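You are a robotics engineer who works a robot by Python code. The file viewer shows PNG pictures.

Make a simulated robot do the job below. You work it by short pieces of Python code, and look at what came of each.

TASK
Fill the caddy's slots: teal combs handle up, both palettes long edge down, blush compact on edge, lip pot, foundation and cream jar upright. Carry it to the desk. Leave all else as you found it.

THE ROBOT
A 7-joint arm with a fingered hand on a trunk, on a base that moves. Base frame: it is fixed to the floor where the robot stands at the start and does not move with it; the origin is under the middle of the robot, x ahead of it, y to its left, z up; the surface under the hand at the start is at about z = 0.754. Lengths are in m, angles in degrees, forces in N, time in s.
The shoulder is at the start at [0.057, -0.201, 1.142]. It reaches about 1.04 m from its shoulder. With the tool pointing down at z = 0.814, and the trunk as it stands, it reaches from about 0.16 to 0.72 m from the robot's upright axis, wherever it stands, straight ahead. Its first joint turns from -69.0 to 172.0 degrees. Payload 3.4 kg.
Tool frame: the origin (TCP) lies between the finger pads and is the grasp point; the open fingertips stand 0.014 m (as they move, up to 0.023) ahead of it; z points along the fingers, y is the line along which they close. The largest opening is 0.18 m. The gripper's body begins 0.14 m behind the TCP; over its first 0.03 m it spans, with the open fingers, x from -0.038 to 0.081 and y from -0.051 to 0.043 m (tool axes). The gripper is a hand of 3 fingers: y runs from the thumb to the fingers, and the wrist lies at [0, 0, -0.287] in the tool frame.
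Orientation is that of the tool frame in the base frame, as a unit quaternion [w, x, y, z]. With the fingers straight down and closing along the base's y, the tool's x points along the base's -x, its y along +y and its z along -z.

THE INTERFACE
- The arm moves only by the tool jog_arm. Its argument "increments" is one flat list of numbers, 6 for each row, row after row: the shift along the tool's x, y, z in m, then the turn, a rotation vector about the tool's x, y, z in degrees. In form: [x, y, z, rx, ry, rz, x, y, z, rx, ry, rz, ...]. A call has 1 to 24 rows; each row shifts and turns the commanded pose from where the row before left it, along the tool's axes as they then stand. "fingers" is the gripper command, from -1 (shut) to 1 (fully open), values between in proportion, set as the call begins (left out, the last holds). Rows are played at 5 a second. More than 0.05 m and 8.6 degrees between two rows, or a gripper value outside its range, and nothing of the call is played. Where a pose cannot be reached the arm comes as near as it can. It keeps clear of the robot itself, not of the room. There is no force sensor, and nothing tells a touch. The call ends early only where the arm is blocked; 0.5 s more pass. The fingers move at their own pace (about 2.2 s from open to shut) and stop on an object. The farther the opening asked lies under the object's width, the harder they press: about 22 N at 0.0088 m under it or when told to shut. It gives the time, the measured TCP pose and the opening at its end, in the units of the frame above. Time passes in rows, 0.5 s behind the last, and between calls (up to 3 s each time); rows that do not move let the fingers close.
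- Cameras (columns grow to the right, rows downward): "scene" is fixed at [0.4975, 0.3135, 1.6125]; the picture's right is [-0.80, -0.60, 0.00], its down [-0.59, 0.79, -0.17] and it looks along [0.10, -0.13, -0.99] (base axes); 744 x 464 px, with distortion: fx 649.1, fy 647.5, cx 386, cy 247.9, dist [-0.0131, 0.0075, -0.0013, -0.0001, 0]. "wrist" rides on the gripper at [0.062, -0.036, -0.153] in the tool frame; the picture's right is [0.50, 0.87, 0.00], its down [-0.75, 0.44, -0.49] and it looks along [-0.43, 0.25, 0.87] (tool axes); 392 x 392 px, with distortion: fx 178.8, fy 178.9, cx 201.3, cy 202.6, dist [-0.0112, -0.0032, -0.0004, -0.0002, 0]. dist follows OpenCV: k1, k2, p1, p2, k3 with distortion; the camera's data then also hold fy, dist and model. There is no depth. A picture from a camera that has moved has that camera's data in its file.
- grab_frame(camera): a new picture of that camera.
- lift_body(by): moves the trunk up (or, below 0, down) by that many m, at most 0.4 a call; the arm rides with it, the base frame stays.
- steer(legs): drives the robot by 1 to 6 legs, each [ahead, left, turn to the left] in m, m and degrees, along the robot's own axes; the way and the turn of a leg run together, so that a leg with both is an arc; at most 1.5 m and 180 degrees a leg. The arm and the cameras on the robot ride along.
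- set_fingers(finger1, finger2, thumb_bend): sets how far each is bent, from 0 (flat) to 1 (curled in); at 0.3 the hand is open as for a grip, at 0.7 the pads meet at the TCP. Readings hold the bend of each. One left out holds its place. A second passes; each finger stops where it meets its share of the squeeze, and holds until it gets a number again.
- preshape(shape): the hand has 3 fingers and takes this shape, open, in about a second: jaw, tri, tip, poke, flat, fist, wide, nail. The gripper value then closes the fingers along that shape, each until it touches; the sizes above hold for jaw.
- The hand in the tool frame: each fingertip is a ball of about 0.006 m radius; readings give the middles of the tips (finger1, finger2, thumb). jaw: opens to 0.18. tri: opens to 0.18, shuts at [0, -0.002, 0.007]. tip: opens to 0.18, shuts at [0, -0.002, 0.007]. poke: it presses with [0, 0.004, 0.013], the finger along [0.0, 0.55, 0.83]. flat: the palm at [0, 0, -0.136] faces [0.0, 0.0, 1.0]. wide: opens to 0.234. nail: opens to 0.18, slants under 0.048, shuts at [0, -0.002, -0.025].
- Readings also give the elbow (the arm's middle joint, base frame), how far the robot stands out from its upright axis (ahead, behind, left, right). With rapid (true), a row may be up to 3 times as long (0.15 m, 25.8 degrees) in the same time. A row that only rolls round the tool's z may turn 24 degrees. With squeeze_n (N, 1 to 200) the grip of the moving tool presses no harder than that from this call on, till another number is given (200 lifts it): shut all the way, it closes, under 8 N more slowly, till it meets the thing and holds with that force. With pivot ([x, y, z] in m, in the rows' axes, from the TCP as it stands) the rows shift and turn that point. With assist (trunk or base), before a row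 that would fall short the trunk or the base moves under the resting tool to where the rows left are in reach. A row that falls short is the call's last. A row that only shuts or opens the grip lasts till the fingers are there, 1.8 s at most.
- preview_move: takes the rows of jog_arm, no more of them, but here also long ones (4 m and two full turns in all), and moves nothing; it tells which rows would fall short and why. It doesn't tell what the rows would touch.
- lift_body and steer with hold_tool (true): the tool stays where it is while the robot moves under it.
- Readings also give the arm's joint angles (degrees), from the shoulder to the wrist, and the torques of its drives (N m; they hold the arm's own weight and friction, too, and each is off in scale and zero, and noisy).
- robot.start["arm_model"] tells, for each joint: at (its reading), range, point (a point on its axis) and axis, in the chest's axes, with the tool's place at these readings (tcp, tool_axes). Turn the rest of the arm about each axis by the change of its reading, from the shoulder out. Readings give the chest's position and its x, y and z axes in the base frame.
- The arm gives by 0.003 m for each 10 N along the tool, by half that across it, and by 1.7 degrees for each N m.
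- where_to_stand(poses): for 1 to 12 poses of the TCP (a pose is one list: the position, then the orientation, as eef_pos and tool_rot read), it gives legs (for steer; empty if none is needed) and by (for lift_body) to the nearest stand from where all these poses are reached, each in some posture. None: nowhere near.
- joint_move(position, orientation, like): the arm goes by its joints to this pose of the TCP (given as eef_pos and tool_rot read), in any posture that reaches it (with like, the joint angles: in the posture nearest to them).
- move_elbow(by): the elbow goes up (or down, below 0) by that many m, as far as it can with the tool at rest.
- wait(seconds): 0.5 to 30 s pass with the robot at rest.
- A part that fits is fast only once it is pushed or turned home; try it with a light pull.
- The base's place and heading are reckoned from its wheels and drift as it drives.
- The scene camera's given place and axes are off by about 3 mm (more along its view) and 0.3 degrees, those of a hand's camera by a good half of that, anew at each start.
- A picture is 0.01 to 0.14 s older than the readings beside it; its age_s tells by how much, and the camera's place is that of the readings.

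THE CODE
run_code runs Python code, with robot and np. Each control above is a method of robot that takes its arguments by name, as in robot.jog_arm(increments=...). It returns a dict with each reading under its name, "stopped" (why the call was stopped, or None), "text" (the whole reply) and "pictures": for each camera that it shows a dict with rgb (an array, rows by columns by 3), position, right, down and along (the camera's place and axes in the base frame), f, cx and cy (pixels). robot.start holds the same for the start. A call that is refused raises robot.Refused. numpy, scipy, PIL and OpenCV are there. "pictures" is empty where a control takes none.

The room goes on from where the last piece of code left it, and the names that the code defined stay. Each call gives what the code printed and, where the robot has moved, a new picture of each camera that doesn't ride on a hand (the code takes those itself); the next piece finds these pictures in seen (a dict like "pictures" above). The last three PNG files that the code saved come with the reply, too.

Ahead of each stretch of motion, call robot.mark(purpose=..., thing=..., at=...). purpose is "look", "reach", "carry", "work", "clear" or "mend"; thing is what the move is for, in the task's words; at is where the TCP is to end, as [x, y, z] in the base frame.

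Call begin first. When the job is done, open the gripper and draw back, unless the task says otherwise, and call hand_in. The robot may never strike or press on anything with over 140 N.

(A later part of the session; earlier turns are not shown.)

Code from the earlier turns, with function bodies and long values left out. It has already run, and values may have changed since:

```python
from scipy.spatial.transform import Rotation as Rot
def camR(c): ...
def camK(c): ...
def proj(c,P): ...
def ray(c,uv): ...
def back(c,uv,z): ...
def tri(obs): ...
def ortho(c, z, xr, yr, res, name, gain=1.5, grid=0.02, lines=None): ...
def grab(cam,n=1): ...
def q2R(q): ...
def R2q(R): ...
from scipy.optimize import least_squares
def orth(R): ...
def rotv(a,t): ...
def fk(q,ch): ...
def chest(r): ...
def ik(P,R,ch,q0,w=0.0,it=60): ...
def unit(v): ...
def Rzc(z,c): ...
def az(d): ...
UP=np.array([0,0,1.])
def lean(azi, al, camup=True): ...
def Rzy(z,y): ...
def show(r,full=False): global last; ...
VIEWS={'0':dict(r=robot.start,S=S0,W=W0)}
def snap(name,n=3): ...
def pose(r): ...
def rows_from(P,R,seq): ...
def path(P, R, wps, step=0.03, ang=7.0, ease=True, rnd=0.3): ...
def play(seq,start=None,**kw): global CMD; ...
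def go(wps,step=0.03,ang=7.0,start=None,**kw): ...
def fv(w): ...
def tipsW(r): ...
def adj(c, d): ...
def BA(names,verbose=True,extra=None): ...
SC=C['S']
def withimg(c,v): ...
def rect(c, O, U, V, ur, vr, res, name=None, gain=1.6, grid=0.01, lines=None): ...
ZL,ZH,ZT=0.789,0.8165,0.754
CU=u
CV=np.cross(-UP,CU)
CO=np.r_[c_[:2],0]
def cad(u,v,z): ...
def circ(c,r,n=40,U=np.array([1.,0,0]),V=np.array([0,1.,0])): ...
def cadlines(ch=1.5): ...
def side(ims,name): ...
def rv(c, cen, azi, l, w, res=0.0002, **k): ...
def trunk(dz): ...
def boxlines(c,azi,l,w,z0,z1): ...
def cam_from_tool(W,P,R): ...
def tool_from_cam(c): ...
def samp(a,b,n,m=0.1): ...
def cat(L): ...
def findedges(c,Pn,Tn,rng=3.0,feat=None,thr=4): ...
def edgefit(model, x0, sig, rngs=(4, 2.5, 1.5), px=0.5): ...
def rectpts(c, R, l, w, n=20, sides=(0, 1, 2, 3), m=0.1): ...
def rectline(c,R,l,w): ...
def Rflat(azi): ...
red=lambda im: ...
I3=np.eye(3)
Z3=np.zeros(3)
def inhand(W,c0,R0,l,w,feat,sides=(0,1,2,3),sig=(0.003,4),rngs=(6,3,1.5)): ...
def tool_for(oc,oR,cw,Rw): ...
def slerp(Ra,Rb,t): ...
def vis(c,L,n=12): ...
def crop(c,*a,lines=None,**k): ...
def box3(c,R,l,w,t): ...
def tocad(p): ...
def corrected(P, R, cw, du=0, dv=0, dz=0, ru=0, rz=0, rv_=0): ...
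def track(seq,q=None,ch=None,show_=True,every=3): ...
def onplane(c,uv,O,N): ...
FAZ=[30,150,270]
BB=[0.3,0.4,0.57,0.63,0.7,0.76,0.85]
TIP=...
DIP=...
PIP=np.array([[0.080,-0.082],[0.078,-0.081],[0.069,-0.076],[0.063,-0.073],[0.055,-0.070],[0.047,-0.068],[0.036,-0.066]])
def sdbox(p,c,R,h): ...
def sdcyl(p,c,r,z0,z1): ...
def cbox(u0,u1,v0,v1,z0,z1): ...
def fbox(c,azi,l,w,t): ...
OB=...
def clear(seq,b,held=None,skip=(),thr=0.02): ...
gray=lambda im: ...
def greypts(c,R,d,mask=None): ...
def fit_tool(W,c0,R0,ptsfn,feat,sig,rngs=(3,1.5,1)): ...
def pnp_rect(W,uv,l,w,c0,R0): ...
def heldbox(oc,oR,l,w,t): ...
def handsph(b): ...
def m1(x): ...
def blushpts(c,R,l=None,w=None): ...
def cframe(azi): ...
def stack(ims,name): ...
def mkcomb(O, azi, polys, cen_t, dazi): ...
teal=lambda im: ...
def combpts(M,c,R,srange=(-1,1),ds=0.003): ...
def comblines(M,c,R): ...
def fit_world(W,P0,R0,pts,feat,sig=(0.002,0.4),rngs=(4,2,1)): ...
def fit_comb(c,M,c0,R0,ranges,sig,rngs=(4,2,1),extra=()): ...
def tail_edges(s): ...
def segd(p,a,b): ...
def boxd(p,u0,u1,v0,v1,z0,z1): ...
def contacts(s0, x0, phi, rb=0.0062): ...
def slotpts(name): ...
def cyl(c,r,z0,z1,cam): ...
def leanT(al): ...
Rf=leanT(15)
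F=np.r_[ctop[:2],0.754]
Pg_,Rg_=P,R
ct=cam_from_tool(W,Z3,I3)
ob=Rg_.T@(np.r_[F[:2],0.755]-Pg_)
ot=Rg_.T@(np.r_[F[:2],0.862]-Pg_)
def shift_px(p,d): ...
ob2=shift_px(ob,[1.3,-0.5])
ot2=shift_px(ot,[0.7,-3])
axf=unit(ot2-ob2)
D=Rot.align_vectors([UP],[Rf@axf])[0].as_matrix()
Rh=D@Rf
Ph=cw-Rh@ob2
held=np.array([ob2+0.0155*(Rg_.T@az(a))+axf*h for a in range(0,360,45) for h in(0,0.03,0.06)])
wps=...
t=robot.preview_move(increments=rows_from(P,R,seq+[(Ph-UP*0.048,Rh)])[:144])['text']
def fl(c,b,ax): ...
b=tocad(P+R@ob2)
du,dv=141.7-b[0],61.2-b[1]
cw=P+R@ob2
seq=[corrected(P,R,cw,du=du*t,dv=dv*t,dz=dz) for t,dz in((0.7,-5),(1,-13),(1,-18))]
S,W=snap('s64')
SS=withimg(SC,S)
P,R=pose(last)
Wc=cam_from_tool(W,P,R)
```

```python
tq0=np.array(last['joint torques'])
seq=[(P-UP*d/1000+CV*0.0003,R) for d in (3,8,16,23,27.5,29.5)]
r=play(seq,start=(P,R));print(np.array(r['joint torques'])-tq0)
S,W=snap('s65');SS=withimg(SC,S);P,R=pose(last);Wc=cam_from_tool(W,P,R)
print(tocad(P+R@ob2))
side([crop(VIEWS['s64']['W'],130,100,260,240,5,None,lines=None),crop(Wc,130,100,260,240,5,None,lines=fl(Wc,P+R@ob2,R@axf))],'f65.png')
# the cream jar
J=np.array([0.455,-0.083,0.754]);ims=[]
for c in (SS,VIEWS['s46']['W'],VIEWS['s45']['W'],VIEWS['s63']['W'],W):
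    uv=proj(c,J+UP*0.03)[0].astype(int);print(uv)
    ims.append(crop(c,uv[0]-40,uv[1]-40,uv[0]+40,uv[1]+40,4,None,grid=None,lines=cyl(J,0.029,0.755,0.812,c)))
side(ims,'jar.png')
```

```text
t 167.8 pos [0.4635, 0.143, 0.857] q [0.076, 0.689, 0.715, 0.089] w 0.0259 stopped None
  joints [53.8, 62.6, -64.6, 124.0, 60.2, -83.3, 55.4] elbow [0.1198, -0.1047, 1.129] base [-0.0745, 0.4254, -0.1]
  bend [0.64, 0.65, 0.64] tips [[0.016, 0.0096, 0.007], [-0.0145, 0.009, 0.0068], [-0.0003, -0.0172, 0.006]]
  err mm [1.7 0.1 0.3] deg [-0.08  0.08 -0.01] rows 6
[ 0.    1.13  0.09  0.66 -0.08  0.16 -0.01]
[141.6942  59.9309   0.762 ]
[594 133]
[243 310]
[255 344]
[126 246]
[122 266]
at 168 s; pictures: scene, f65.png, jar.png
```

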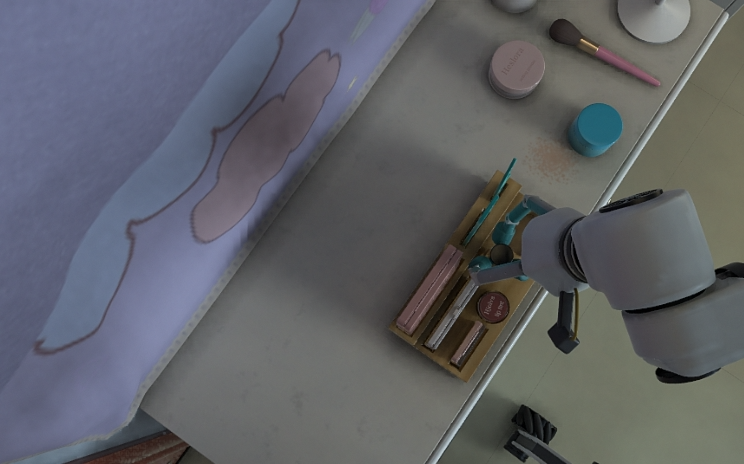

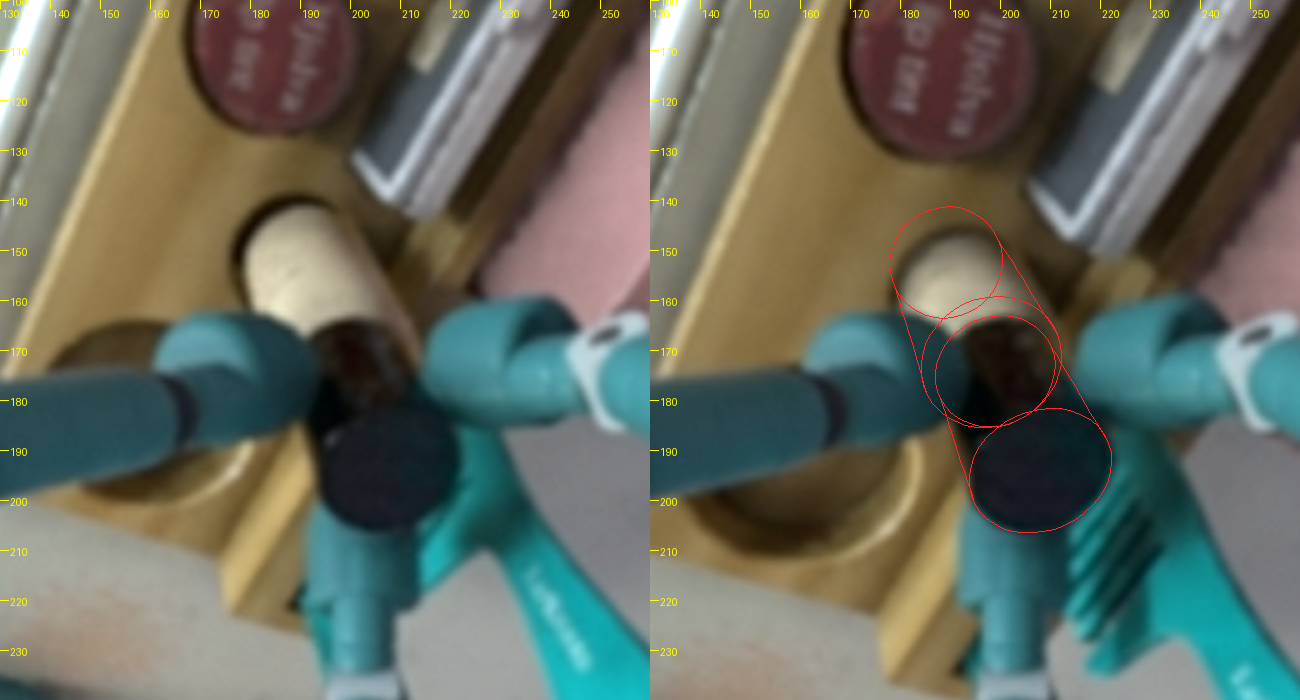

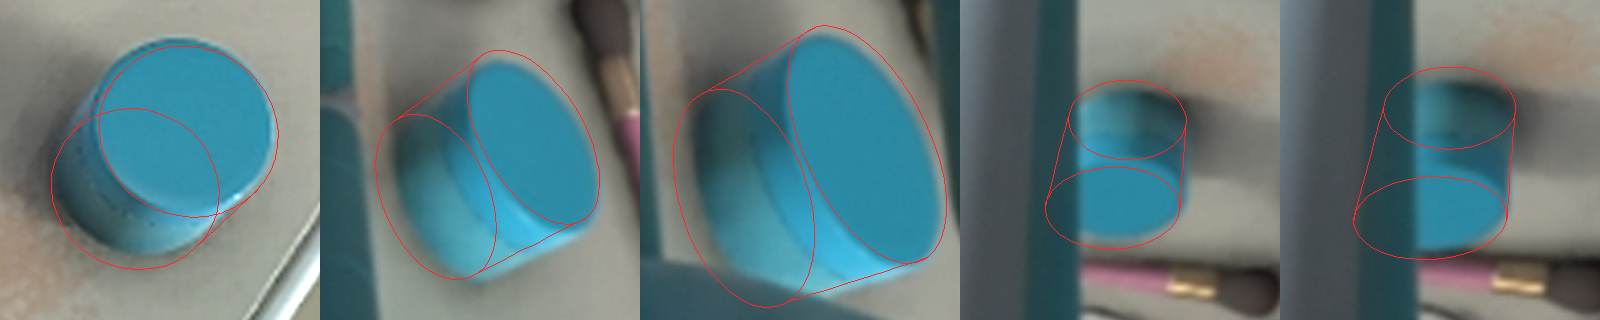

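```python
blue=lambda im:(im[...,2]-im[...,0])
def cpts(c,r,a0=0,a1=360,n=60):
    a=np.radians(np.linspace(a0,a1,n,endpoint=False));return np.array(c)+r*np.c_[np.cos(a),np.sin(a),0*a],np.c_[-np.sin(a),np.cos(a),0*a]
cams=[SS,VIEWS['s46']['W'],VIEWS['s45']['W'],VIEWS['s63']['W'],W]
def farhalf(c,x,w=80):
    d=np.array(x[:3])-np.array(c['position']);a=np.degrees(np.arctan2(d[1],d[0]));return cpts(x[:3],x[3],a-w,a+w,30)
x=edgefit(lambda x:[(SS,*cpts(x[:3],x[3]),None)]+[(c,*farhalf(c,x),blue) for c in cams[1:3]],[0.455,-0.087,0.806,0.0285],[0.01,0.01,0.01,0.003],rngs=(4,3,2,1.5))
print(x);J=np.r_[x[:2],0.754];JZ,JR=x[2],x[3]
ims=[]
for c in cams:
    uv=proj(c,J+UP*0.03)[0].astype(int)
    ims.append(crop(c,uv[0]-40,uv[1]-40,uv[0]+40,uv[1]+40,4,None,grid=None,lines=cyl(J,JR,0.755,JZ,c)))
side(ims,'jar.png')
```

```text
fit: n 117 median px 0.38
[ 0.4573 -0.0885  0.8039  0.0294]
at 168 s; pictures: jar.png
```

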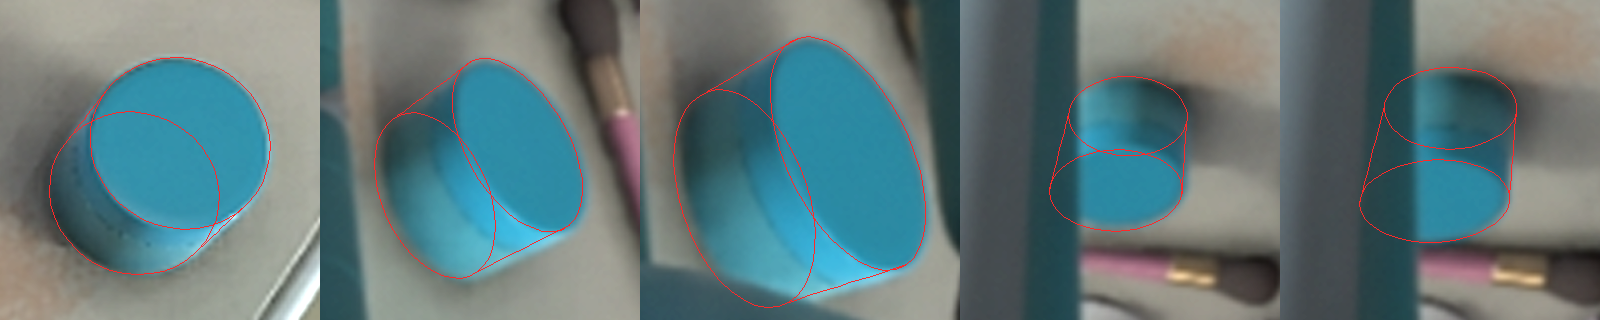

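```python
print(BB,TIP,DIP,PIP,FAZ)
OB['jar']=lambda p:sdcyl(p,J[:2],JR,ZT,JZ)
fc=cad(141,62,0)
OB['fouin']=lambda p:np.minimum(sdcyl(p,fc[:2],0.0157,ZL,0.827),sdcyl(p,fc[:2],0.013,ZL,0.8695))
OB['wide']=lambda p:np.minimum(boxd(p,137,189,15,22,0.76,0.87),np.minimum(boxd(p,140,162,16,24,0.87,0.92),boxd(p,135,172,16,27,0.92,0.977)))
OB['tail']=lambda p:np.minimum(boxd(p,203,232,13,20,0.76,0.88),boxd(p,203,213,9,18,0.88,0.976))
HJ=cad(202.5,79.2,0.811)
def jarpose(phi,laz,al,top,dtop=0.0055):
    # thumb at world azimuth phi; wrist leans toward azimuth laz by al
    R0=Rzy(-UP,-az(phi));D=Rot.from_rotvec(np.cross(UP,az(laz))*np.radians(al)).as_matrix();R_=D@R0
    d=np.array([R_@az(a) for a in FAZ]);r_=(JR+0.006)/np.linalg.norm(d[:,:2],axis=1)
    hz=d[:,2]*r_;c=top-UP*(dtop+hz.max())
    return c-0.007*R_[:,2],R_,r_,hz.max()-hz.min()
def minclear(P_,R_,b,keys,pads=False):
    S_,N=handsph(b);k=np.array([pads or not n.startswith('pad') for n in N]);p=S_[k,:3]@R_.T+P_;N=[n for n,kk in zip(N,k) if kk]
    o={}
    for key in keys:
        d=OB[key](p)-S_[k,3];o[key]=(d.min(),N[d.argmin()])
    return o
res=[]
keys=['hi','fouin','wide','tail','lip','pink','greyin']
for phi in range(135,256,5):
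  for laz in range(150,330,15):
    for al in(0,4,8,11,14):
        P_,R_,r_,sp=jarpose(phi,laz,al,HJ)
        b=0.3+(0.096-(r_+0.003))/0.225
        o=minclear(P_,R_,b,keys);m=min(v[0] for v in o.values());res.append((m,phi,laz,al,sp,o))
res.sort(key=lambda t:-t[0])
for al in(0,4,8,11,14):
    for m,phi,laz,a,sp,o in [t for t in res if t[3]==al][:3]:print(round(m*1000,1),phi,laz,a,round(sp*1000,1),{k:(round(v[0]*1000,1),v[1]) for k,v in o.items() if v[0]<0.02})
```

```text
[0.3, 0.4, 0.57, 0.63, 0.7, 0.76, 0.85] [[ 0.096   0.007 ]
 [ 0.0735  0.007 ]
 [ 0.0355  0.007 ]
 [ 0.022   0.007 ]
 [ 0.006   0.007 ]
 [-0.0113 -0.0035]
 [-0.033  -0.024 ]] [[ 0.094  -0.031 ]
 [ 0.085  -0.031 ]
 [ 0.06   -0.026 ]
 [ 0.048  -0.024 ]
 [ 0.034  -0.023 ]
 [ 0.0215 -0.023 ]
 [ 0.003  -0.026 ]] [[ 0.08  -0.082]
 [ 0.078 -0.081]
 [ 0.069 -0.076]
 [ 0.063 -0.073]
 [ 0.055 -0.07 ]
 [ 0.047 -0.068]
 [ 0.036 -0.066]] [30, 150, 270]
1.5 175 150 0 0.0 {'hi': (np.float64(6.5), 'dist0'), 'fouin': (np.float64(1.5), 'dist0'), 'wide': (np.float64(4.3), 'mid0'), 'tail': (np.float64(16.4), 'palm')}
1.5 175 165 0 0.0 {'hi': (np.float64(6.5), 'dist0'), 'fouin': (np.float64(1.5), 'dist0'), 'wide': (np.float64(4.3), 'mid0'), 'tail': (np.float64(16.4), 'palm')}
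1.5 175 180 0 0.0 {'hi': (np.float64(6.5), 'dist0'), 'fouin': (np.float64(1.5), 'dist0'), 'wide': (np.float64(4.3), 'mid0'), 'tail': (np.float64(16.4), 'palm')}
4.8 170 210 4 4.2 {'hi': (np.float64(5.8), 'dist0'), 'fouin': (np.float64(5.3), 'mid0'), 'wide': (np.float64(4.8), 'mid0')}
4.4 170 195 4 4.3 {'hi': (np.float64(5.7), 'dist0'), 'fouin': (np.float64(4.4), 'mid0'), 'wide': (np.float64(5.4), 'mid0')}
3.9 170 225 4 3.9 {'hi': (np.float64(5.7), 'dist0'), 'fouin': (np.float64(6.1), 'dist0'), 'wide': (np.float64(3.9), 'mid0')}
6.0 170 240 8 8.1 {'hi': (np.float64(6.8), 'dist0'), 'fouin': (np.float64(7.2), 'dist0'), 'wide': (np.float64(6.0), 'mid0')}
5.7 165 210 8 8.3 {'hi': (np.float64(5.7), 'dist0'), 'fouin': (np.float64(9.2), 'mid0'), 'wide': (np.float64(5.7), 'mid0')}
5.6 170 225 8 7.8 {'hi': (np.float64(7.2), 'dist0'), 'fouin': (np.float64(5.6), 'mid0'), 'wide': (np.float64(8.5), 'mid0')}
7.8 170 240 11 11.1 {'hi': (np.float64(7.8), 'dist0'), 'fouin': (np.float64(7.8), 'dist0'), 'wide': (np.float64(8.6), 'mid0')}
6.8 165 210 11 11.5 {'hi': (np.float64(6.8), 'dist0'), 'fouin': (np.float64(8.2), 'mid0'), 'wide': (np.float64(9.1), 'mid0')}
6.6 165 225 11 10.3 {'hi': (np.float64(6.6), 'dist0'), 'fouin': (np.float64(11.1), 'dist0'), 'wide': (np.float64(7.5), 'mid0')}
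8.6 170 240 14 14.3 {'hi': (np.float64(8.7), 'dist0'), 'fouin': (np.float64(8.6), 'dist0'), 'wide': (np.float64(11.2), 'mid0')}
7.6 170 255 14 15.1 {'hi': (np.float64(7.6), 'dist0'), 'fouin': (np.float64(9.8), 'dist0'), 'wide': (np.float64(8.0), 'mid0')}
7.6 165 210 14 14.6 {'hi': (np.float64(7.7), 'tip0'), 'fouin': (np.float64(7.6), 'mid0'), 'wide': (np.float64(12.2), 'mid0')}
at 168 s; pictures: none, as the robot has not moved
```

```python
side([crop(VIEWS[k]['W'],0,0,392,392,2,None,grid=None,gain=1.3) for k in('s58','s65')],'wide_a.png')
side([crop(VIEWS[k]['W'],0,0,392,392,2,None,grid=None,gain=1.3) for k in('s55','s59')],'wide_b.png')
print(list(VIEWS.keys()))
```

```text
['0', '1', '2', '3', '4', '5', '6', '7', '8', '9', '10', '11', '12', '13', '14', '15', '16', '17', '18', '19', '20', '21', '22', '23', '24', '25', '26', '27', '28', '29', '30', '31', '32', '33', '34', '35', '36', '37', '38', 's39', 's40', 's41', 's42', 's43', 's44', 's45', 's46', 's47', 's48', 's49', 's50', 's51', 's52', 's53', 's54', 's55', 's56', 's57', 's58', 's59', 's60', 's61', 's62', 's63', 's64', 's65']
at 168 s; pictures: wide_a.png, wide_b.png
```

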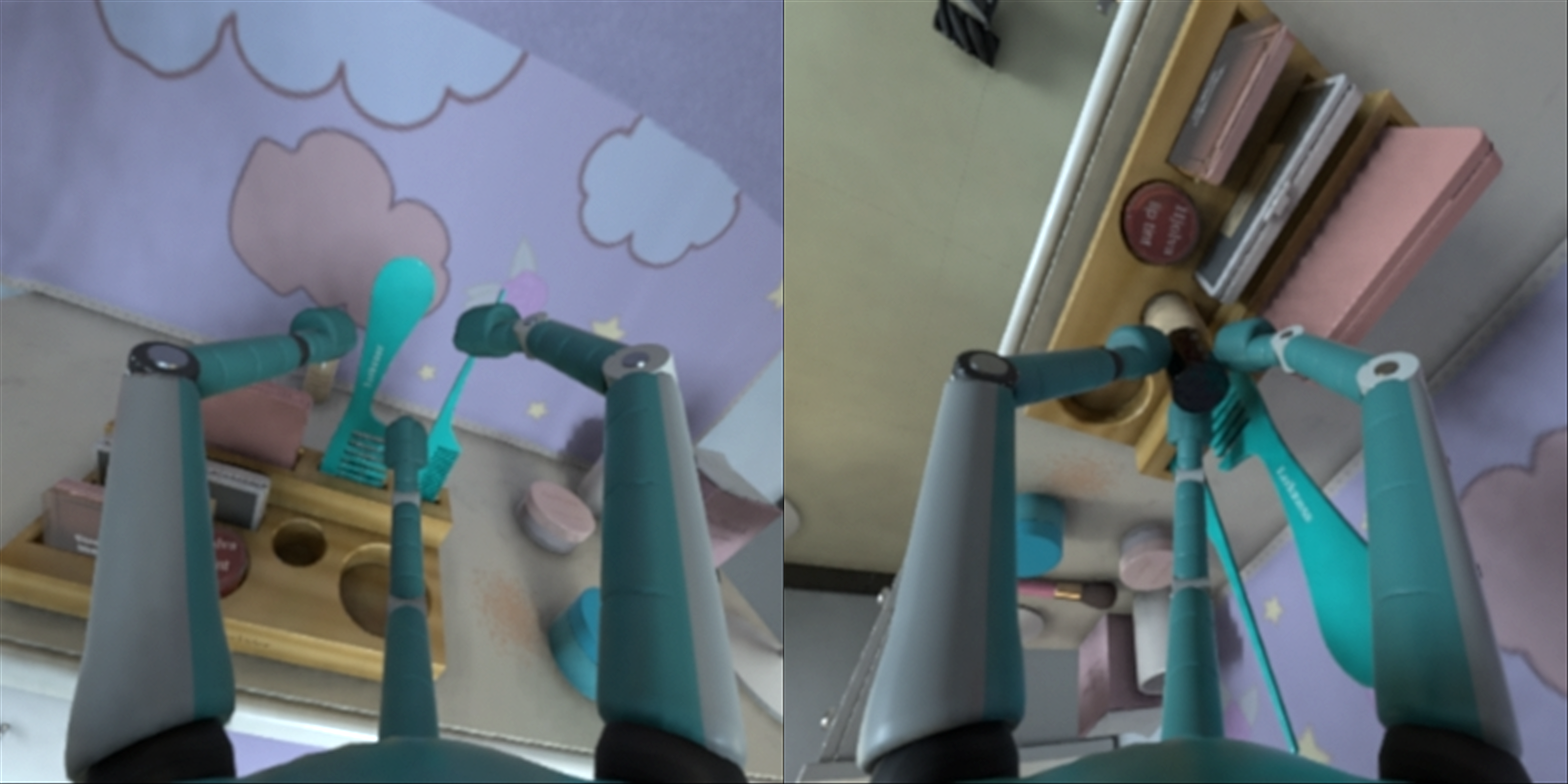

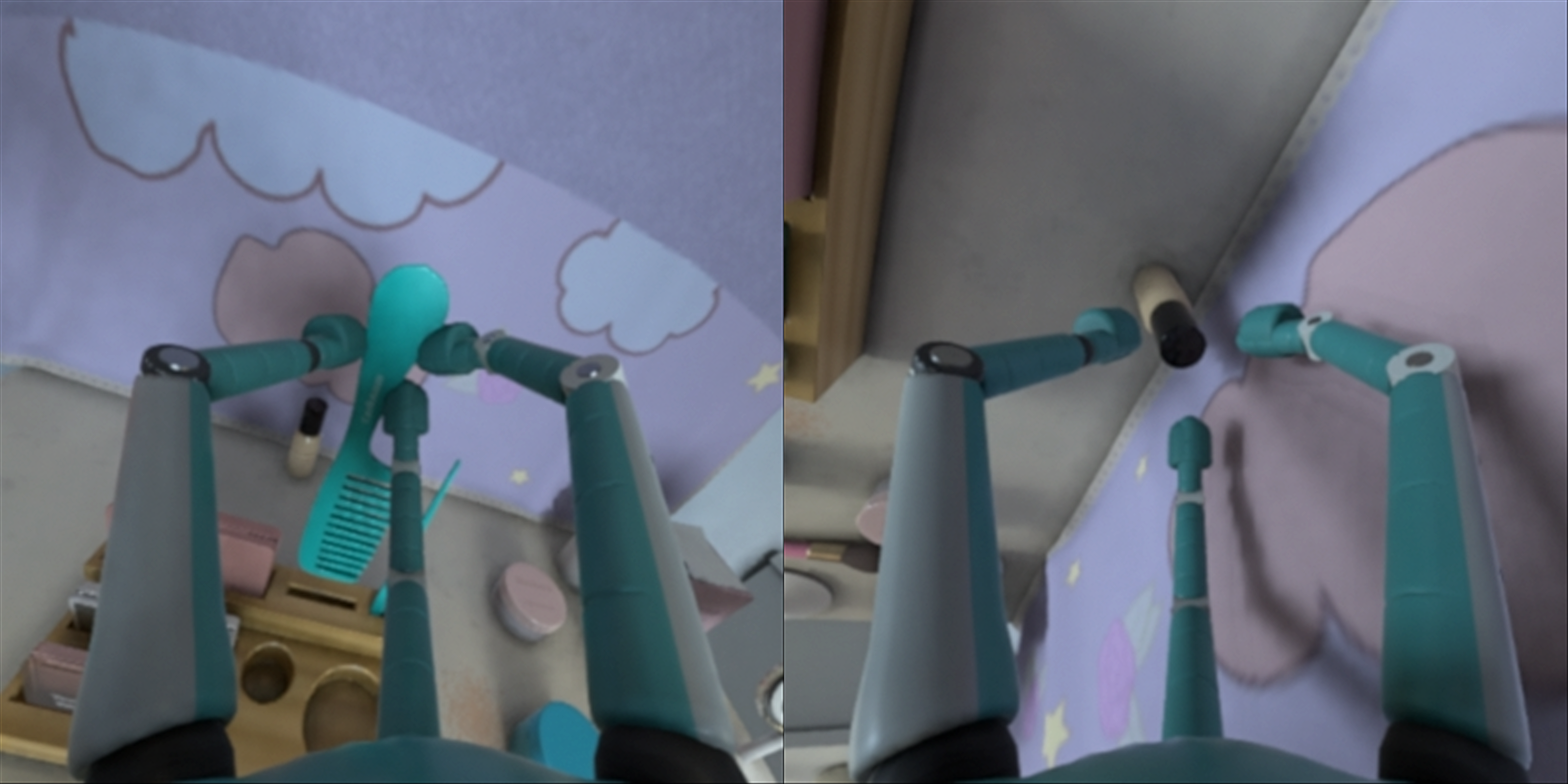

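```python
ims=[]
for k in('s43','s45','s46','s55'):
    c=VIEWS[k]['W']
    L=[np.array([[0.47,-0.31,z] for z in np.linspace(0.755,1.1,8)])]+[circ([0.47,-0.31,z],0.005) for z in(0.8,0.9,1.0)]
    ims.append(crop(c,292,230,392,392,4,None,grid=None,gain=1.3,lines=L))
side(ims,'lamp.png')
ims=[]
for k in('s63','s64','s65','s47'):
    c=VIEWS[k]['W']
    ims.append(crop(c,40,240,200,392,3,None,grid=None,gain=1.5,lines=L))
side(ims,'lamp2.png')
```

```text
at 168 s; pictures: lamp.png, lamp2.png
```

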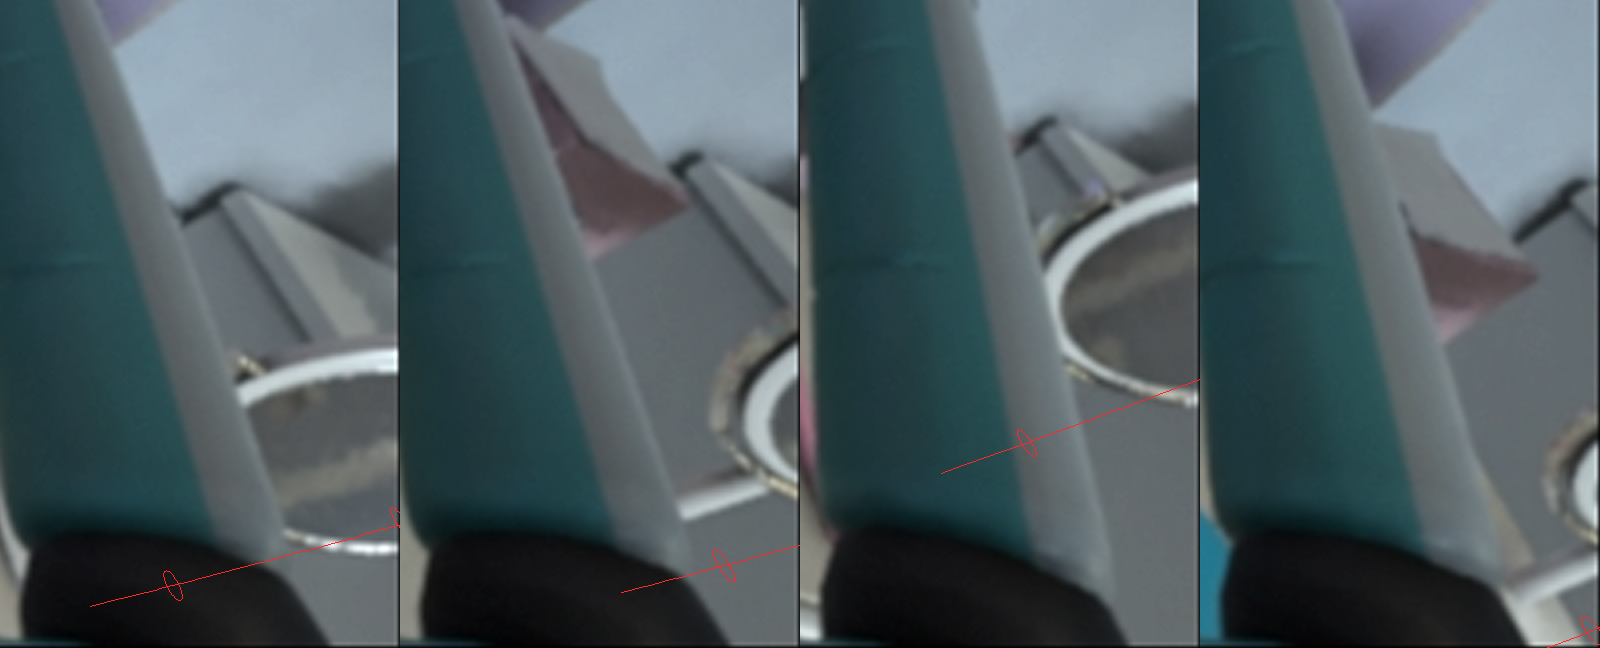

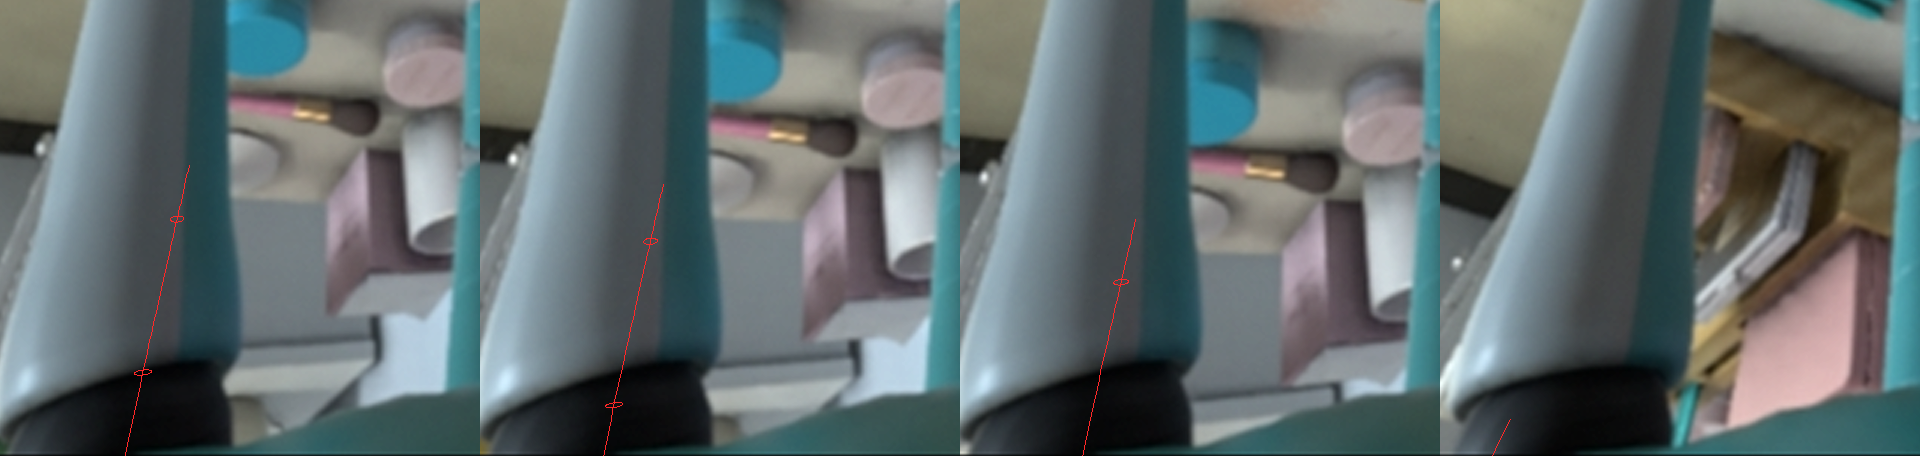

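```python
V=lambda k:VIEWS[k]['W']
print('pivot',tri([(V('s43'),(353.3,321.3)),(V('s46'),(370.8,280.8))]))
print('base',back(SS,[(654,6),(618,8),(691,8),(654,43)],0.762))
# ring outline fit
obs={'s43':[(353,330),(366,321),(380,317),(391,316.5),(364,364),(376,367),(390,368)],'s46':[(353,305),(356,293),(368,282),(380,277),(390,274),(359,320),(372,326),(389,330)],'s45':[(391,314),(382,322),(377.5,333),(381,344),(390,351)]}
def ring(x):
    n=unit([np.cos(x[3])*np.cos(x[4]),np.sin(x[3])*np.cos(x[4]),np.sin(x[4])]);U=unit(np.cross(n,UP));return circ(x[:3],x[5],n=300,U=U,V=np.cross(n,U))
def resd(x):
    o=[]
    for k,pp in obs.items():
        uv=proj(V(k),ring(x));o+=[np.linalg.norm(uv-p,axis=1).min() for p in np.array(pp)]
    return np.r_[o,(x[:2]-[0.49,-0.275])/0.02]
for a in(2.2,2.8,3.4):
    s=least_squares(resd,[0.49,-0.275,0.92,a,0.2,0.06],x_scale=[.01,.01,.01,.1,.1,.01]);print(s.x,s.cost);rr=ring(s.x);print(rr.min(0),rr.max(0))
crop(SS,560,0,744,100,5,'lamp3.png',gain=1.5)
```

```text
pivot (array([ 0.4995, -0.2316,  0.9105]), [array([1.1, 0.7]), array([-1.1, -0.5])])
base [[ 0.4912 -0.3017  0.762 ]
 [ 0.5304 -0.2684  0.762 ]
 [ 0.4474 -0.3308  0.762 ]
 [ 0.4605 -0.2543  0.762 ]]
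[ 0.4854 -0.3033  0.9137  2.9907 -0.018   0.0736] 18.694388569637404
[ 0.4743 -0.376   0.8402] [ 0.4966 -0.2305  0.9873]
[ 0.4863 -0.3015  0.9108  2.9828  0.003   0.0702] 19.08665168561678
[ 0.4752 -0.3708  0.8406] [ 0.4974 -0.2322  0.981 ]
[ 0.4824 -0.3133  0.9265  3.0254 -0.0878  0.0893] 20.028679985633627
[ 0.4695 -0.402   0.8375] [ 0.4954 -0.2247  1.0154]
at 168 s; pictures: lamp3.png
```

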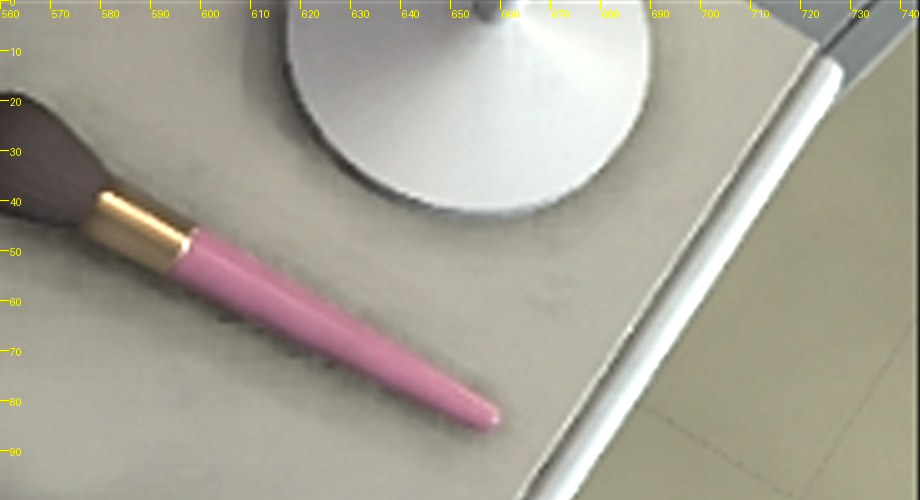

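```python
OB['mirror']=lambda p:np.hypot(np.maximum(np.hypot(p[:,1]+0.30,p[:,2]-0.912)-0.08,0),np.maximum(np.abs(p[:,0]-0.487)-0.02,0))
PJ,RJ,rj,sp=jarpose(168,230,8,np.r_[J[:2],JZ],dtop=0.006);print(PJ,R2q(RJ),rj,sp)
PH,_,_,_=jarpose(168,230,8,HJ,dtop=0.006)
bj=0.3+(0.096-rj)/0.225
clear([(PH+UP*d,RJ) for d in(0,0.01,0.02,0.03,0.045,0.06)],bj,thr=0.015)
P,R=pose(last)
Pb=P+UP*0.034+CV*0.006
s1=[(P,R),(P,R),(P+UP*0.008,R),(P+UP*0.022+CV*0.002,R),(Pb,R)]
clear(s1,[0.615]*3,thr=0.015)
Pa=PJ+UP*0.035
wps=[(np.array([0.44,0.09,0.90]),slerp(R,RJ,0.2)),(np.array([0.44,-0.02,0.885]),slerp(R,RJ,0.75)),(Pa,RJ)]
s2=path(Pb,R,wps,step=0.035,ang=7);print(len(s2))
clear(s2,[0.515]*3,thr=0.05);clear([(PJ,RJ)],[0.515]*3,thr=0.06)
print(robot.preview_move(increments=rows_from(P,R,s1[2:]+s2+[(PJ,RJ),(PJ+UP*0.06,RJ),(PH+UP*0.06,RJ),(PH,RJ)])[:144])['text'])
```

```text
[ 0.4567 -0.0892  0.7999] [np.float64(-0.013310162676126856), np.float64(0.7752528729540811), np.float64(0.6277873982067723), np.float64(0.06847485084868664)] [0.0357 0.0355 0.0355] 0.0075877609477383095
clear: {'hi': (np.float64(-1.1), 0, 'pad0'), 'low': (np.float64(-2.4), 0, 'pad1'), 'wide': (np.float64(3.4), 3, 'mid0'), 'fouin': (np.float64(5.4), 0, 'pad0')}
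clear: {'pink': (np.float64(4.9), 0, 'pad0'), 'wide': (np.float64(10.6), 0, 'pad1'), 'fouin': (np.float64(4.1), 0, 'tip2')}
9
clear: {'pink': (np.float64(27.0), 0, 'pad0'), 'jar': (np.float64(21.5), 8, 'tip1'), 'tail': (np.float64(20.0), 0, 'pad1'), 'wide': (np.float64(20.6), 2, 'pad0'), 'fouin': (np.float64(21.1), 1, 'pad0'), 'mirror': (np.float64(45.5), 8, 'mid1')}
clear: {'table': (np.float64(25.3), 0, 'pad1'), 'jar': (np.float64(11.9), 0, 'tip0'), 'mirror': (np.float64(51.4), 0, 'mid1')}
every row is in reach
fingertips at the last pose, as now bent (base frame): [[0.461, 0.097, 0.801], [0.453, 0.067, 0.798], [0.431, 0.087, 0.799]]
at 168 s; pictures: scene
```

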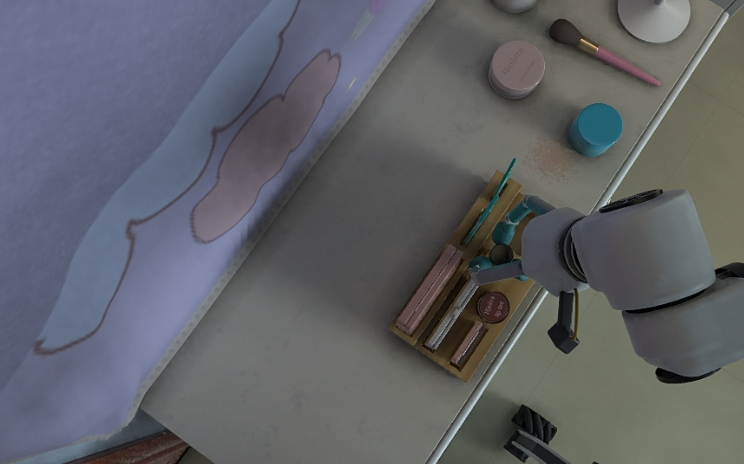

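```python
Pb=P+UP*0.036+CV*0.004
s1=[(P,R),(P,R),(P+UP*0.008,R),(P+UP*0.022+CV*0.001,R),(Pb,R)]
s2=path(Pb,R,wps,step=0.035,ang=7)
robot.mark(purpose='clear',thing='foundation',at=[float(x) for x in Pb.round(3)])
r=play(s1,start=(P,R),fingers=fv(0.041))
S,W=snap('s66')
robot.mark(purpose='reach',thing='cream jar',at=[float(x) for x in PJ.round(3)])
r=play(s2[:3],start=(Pb,R)) if False else None
r=play(s2,start=(Pb,R),fingers=fv(0.078))
S,W=snap('s67');SS=withimg(SC,S);P,R=pose(last);Wc=cam_from_tool(W,P,R)
crop(Wc,130,100,270,250,6,'w67.png',lines=cyl(J,JR,0.755,JZ,Wc))
crop(SS,380,140,580,390,4,'s67.png',lines=cyl(fc,0.013,0.83,0.869,SS))
```

```text
t 170.2 pos [0.4594, 0.1419, 0.8922] q [0.076, 0.689, 0.715, 0.091] w 0.0406 stopped None
  joints [57.8, 64.2, -63.9, 126.4, 64.4, -86.0, 56.1] elbow [0.1198, -0.1088, 1.1454] base [-0.0745, 0.4254, -0.1]
  bend [0.61, 0.61, 0.61] tips [[0.0233, 0.0137, 0.0072], [-0.0224, 0.0129, 0.0081], [-0.0004, -0.0268, 0.007]]
  err mm [-0.1 -1.  -0.8] deg [ 0.16 -0.16  0.02] rows 5
t 172.6 pos [0.4562, -0.0898, 0.8357] q [-0.014, 0.774, 0.629, 0.07] w 0.0775 stopped None
  joints [52.3, 74.5, -58.6, 96.3, 83.3, -76.9, 30.4] elbow [0.0634, -0.1391, 1.1757] base [-0.0745, 0.4254, -0.1]
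  bend [0.53, 0.53, 0.53] tips [[0.0389, 0.022, 0.0064], [-0.0384, 0.0226, 0.0081], [0.0002, -0.0455, 0.0072]]
  err mm [-0.5 -0.6  0.8] deg [ 0.16 -0.1   0.2 ] rows 9
at 173 s; pictures: scene, w67.png, s67.png
```

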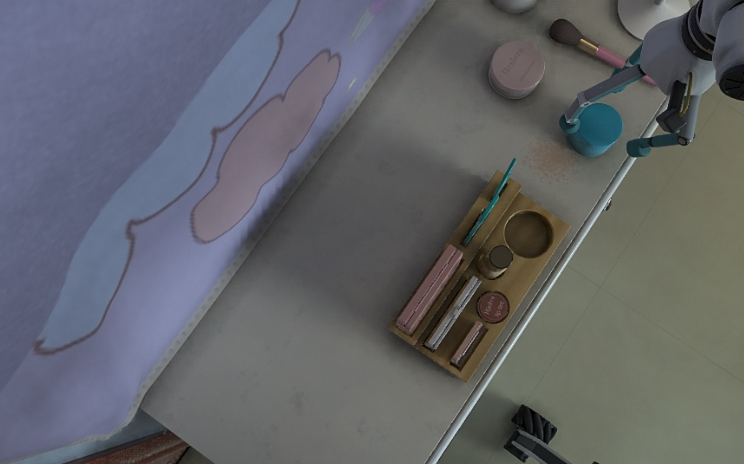

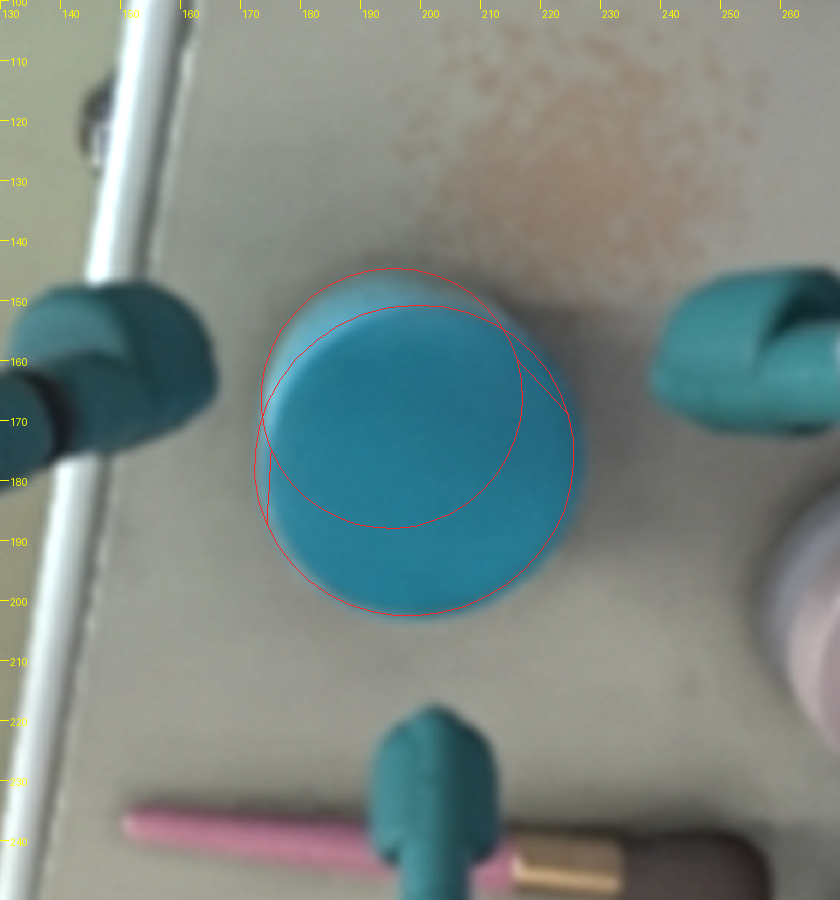

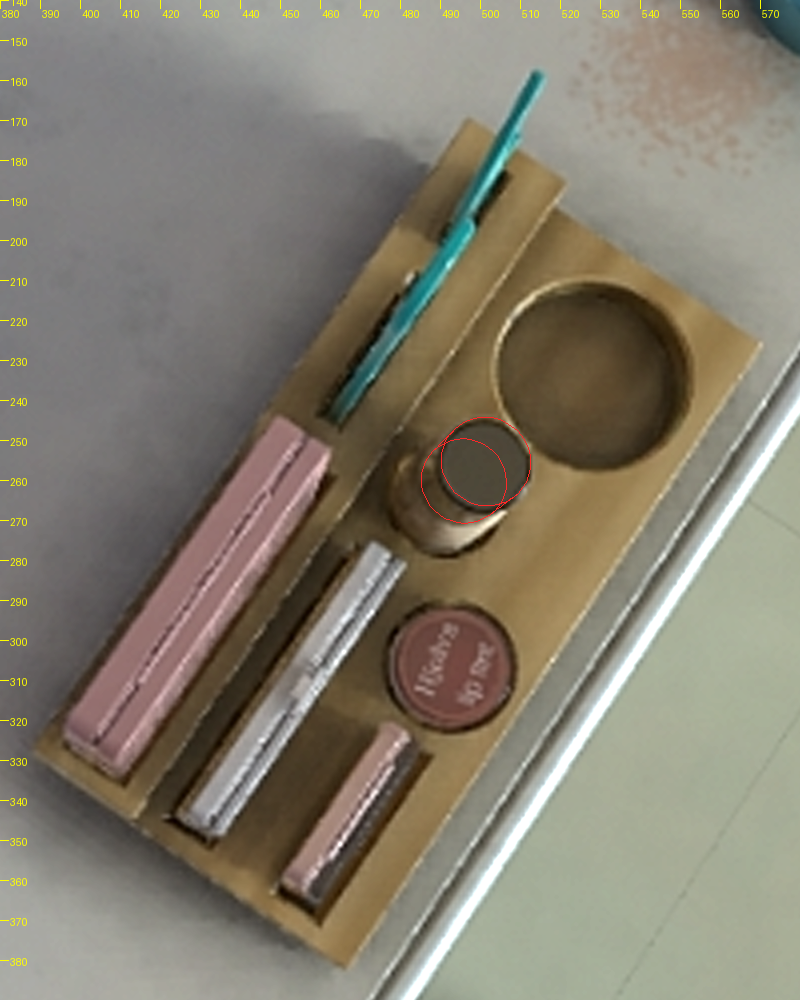

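```python
x=edgefit(lambda x:[(Wc,*cpts(x[:3],x[3]),lambda im:im[...,0])],[J[0]+0.002,J[1],JZ,JR],[0.005,0.005,0.0015,0.0005],rngs=(3,2,1.5));print(x)
J2=np.r_[x[:2],0.754]
PJ,RJ,rj,sp=jarpose(168,230,8,np.r_[x[:2],JZ],dtop=0.0058)
seq=[(P+(PJ-P)*np.array([a,a,b]),RJ) for a,b in((0.6,0.22),(1,0.58),(1,0.88),(1,1))]
r=play(seq,start=(P,R))
S,W=snap('s68');SS=withimg(SC,S);P,R=pose(last);Wc=cam_from_tool(W,P,R)
x=edgefit(lambda x:[(Wc,*cpts(x[:3],x[3]),lambda im:im[...,0])],x,[0.005,0.005,0.0015,0.0005],rngs=(3,2,1.5));print(x)
print(tipsW(r),np.linalg.norm(tipsW(r)[:,:2]-x[:2],axis=1))
crop(Wc,130,100,270,250,6,'w68.png',lines=cyl(x[:2],x[3],0.755,x[2],Wc) if False else cyl(np.r_[x[:2],0.754],x[3],0.755,x[2],Wc))
```

```text
fit: n 60 median px 0.1
[ 0.4591 -0.0883  0.8038  0.0293]
t 173.8 pos [0.4572, -0.0897, 0.7984] q [-0.014, 0.777, 0.625, 0.069] w 0.0775 stopped None
  joints [51.7, 72.9, -62.2, 94.0, 82.1, -72.7, 30.5] elbow [0.0712, -0.1373, 1.166] base [-0.0745, 0.4254, -0.1]
  bend [0.53, 0.53, 0.53] tips [[0.0389, 0.022, 0.0064], [-0.0384, 0.0226, 0.0081], [0.0002, -0.0455, 0.0072]]
  err mm [-1.3 -0.7 -1.7] deg [ 0.12  0.02 -0.37] rows 4
fit: n 57 median px 0.17
[ 0.4581 -0.0896  0.8037  0.0292]
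[[ 0.4873 -0.0561  0.7983]
 [ 0.4719 -0.131   0.787 ]
 [ 0.4136 -0.0788  0.7884]] [0.0445 0.0436 0.0458]
at 174 s; pictures: scene, w68.png
```

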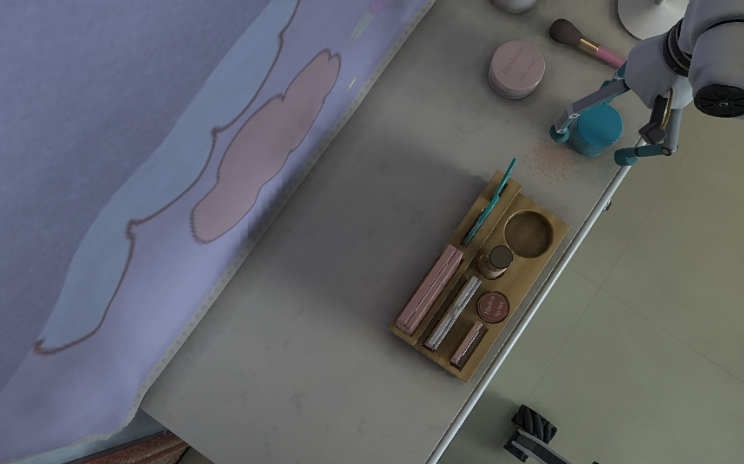

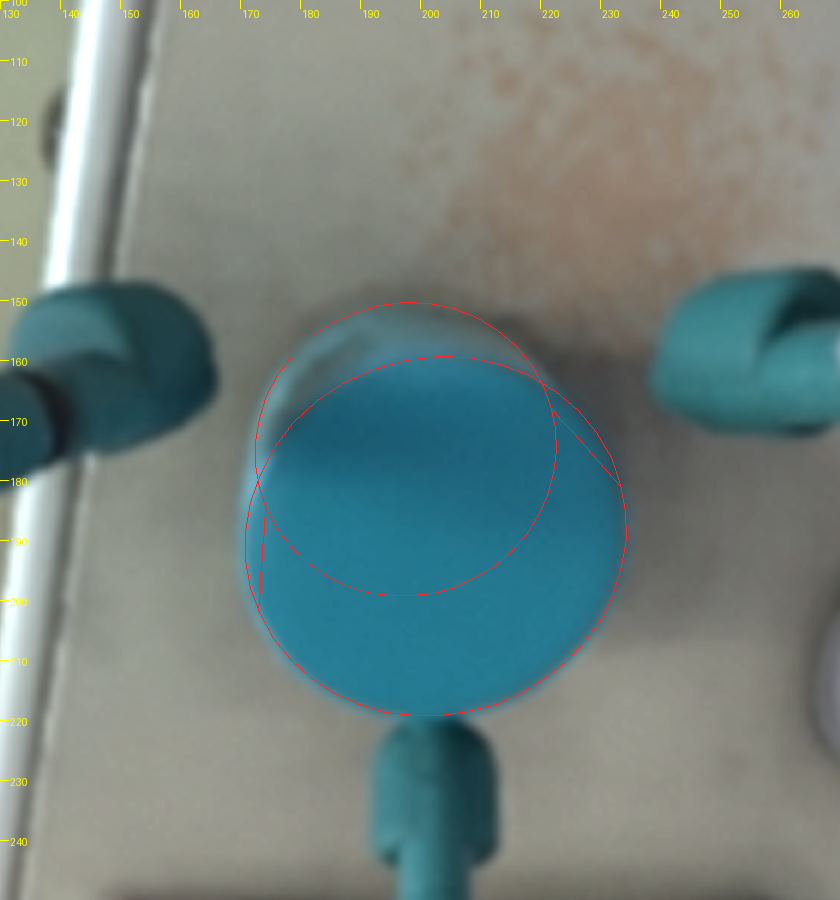

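```python
r=play([(P+UP*0.0012,R)],start=(P,R),fingers=-1,squeeze_n=15)
if r['gripper_width']>0.064:
    r=robot.jog_arm(increments=[0]*6);show(r)
S,W=snap('s69');P,R=pose(last);Wc=cam_from_tool(W,P,R)
x=edgefit(lambda x:[(Wc,*cpts(x[:3],x[3]),lambda im:im[...,0])],x,[0.005,0.005,0.001,0.0003],rngs=(3,2,1.5));print(x)
print(tipsW(r),np.linalg.norm(tipsW(r)[:,:2]-x[:2],axis=1))
JL=[(L-P)@R for L in cyl(np.r_[x[:2],0.754],x[3],0.755,x[2],Wc)]
jb=R.T@(np.r_[x[:2],0.755]-P);jax=R.T@UP;jh=x[2]-0.755
a=crop(cam_from_tool(W,Z3,I3),140,120,260,250,6,None,lines=JL)
if 0.05<r['gripper_width']<0.064:
    robot.mark(purpose='carry',thing='cream jar',at=[float(v) for v in PH.round(3)])
    r=play([(P+np.array(d),R) for d in([0,0,0.004],[-0.001,0.001,0.015],[-0.004,0.006,0.03],[-0.007,0.014,0.04])],start=(P,R))
    S,W=snap('s70');P,R=pose(last)
    b=crop(cam_from_tool(W,Z3,I3),140,120,260,250,6,None,lines=JL)
    side([a,b],'w70.png')
else:a.save('w69.png')
```

```text
t 174.6 pos [0.457, -0.0906, 0.8002] q [-0.014, 0.777, 0.625, 0.069] w 0.0586 stopped None
  joints [51.6, 73.1, -62.2, 94.2, 82.1, -72.7, 30.6] elbow [0.0688, -0.1353, 1.1656] base [-0.0745, 0.4254, -0.1]
  bend [0.56, 0.56, 0.57] tips [[0.0318, 0.0183, 0.007], [-0.0319, 0.018, 0.0084], [0.0001, -0.0365, 0.0069]]
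  err mm [-0.2 -0.9  0.6] deg [0. 0. 0.] rows 1
fit: n 55 median px 0.13
[ 0.4585 -0.0885  0.8039  0.0294]
[[ 0.4821 -0.063   0.7984]
 [ 0.4686 -0.1246  0.7891]
 [ 0.4221 -0.0818  0.791 ]] [0.0348 0.0374 0.037 ]
t 176.0 pos [0.4521, -0.0762, 0.8381] q [-0.014, 0.777, 0.625, 0.07] w 0.0558 stopped None
  joints [53.4, 75.5, -60.4, 99.5, 83.2, -76.4, 33.8] elbow [0.057, -0.1384, 1.1778] base [-0.0745, 0.4254, -0.1]
  bend [0.58, 0.57, 0.58] tips [[0.0305, 0.0173, 0.0074], [-0.0304, 0.0166, 0.0063], [0.0, -0.0322, 0.0061]]
  err mm [ 2.1  0.4 -2.1] deg [ 0.07 -0.09 -0.  ] rows 4
at 176 s; pictures: scene, w70.png
```

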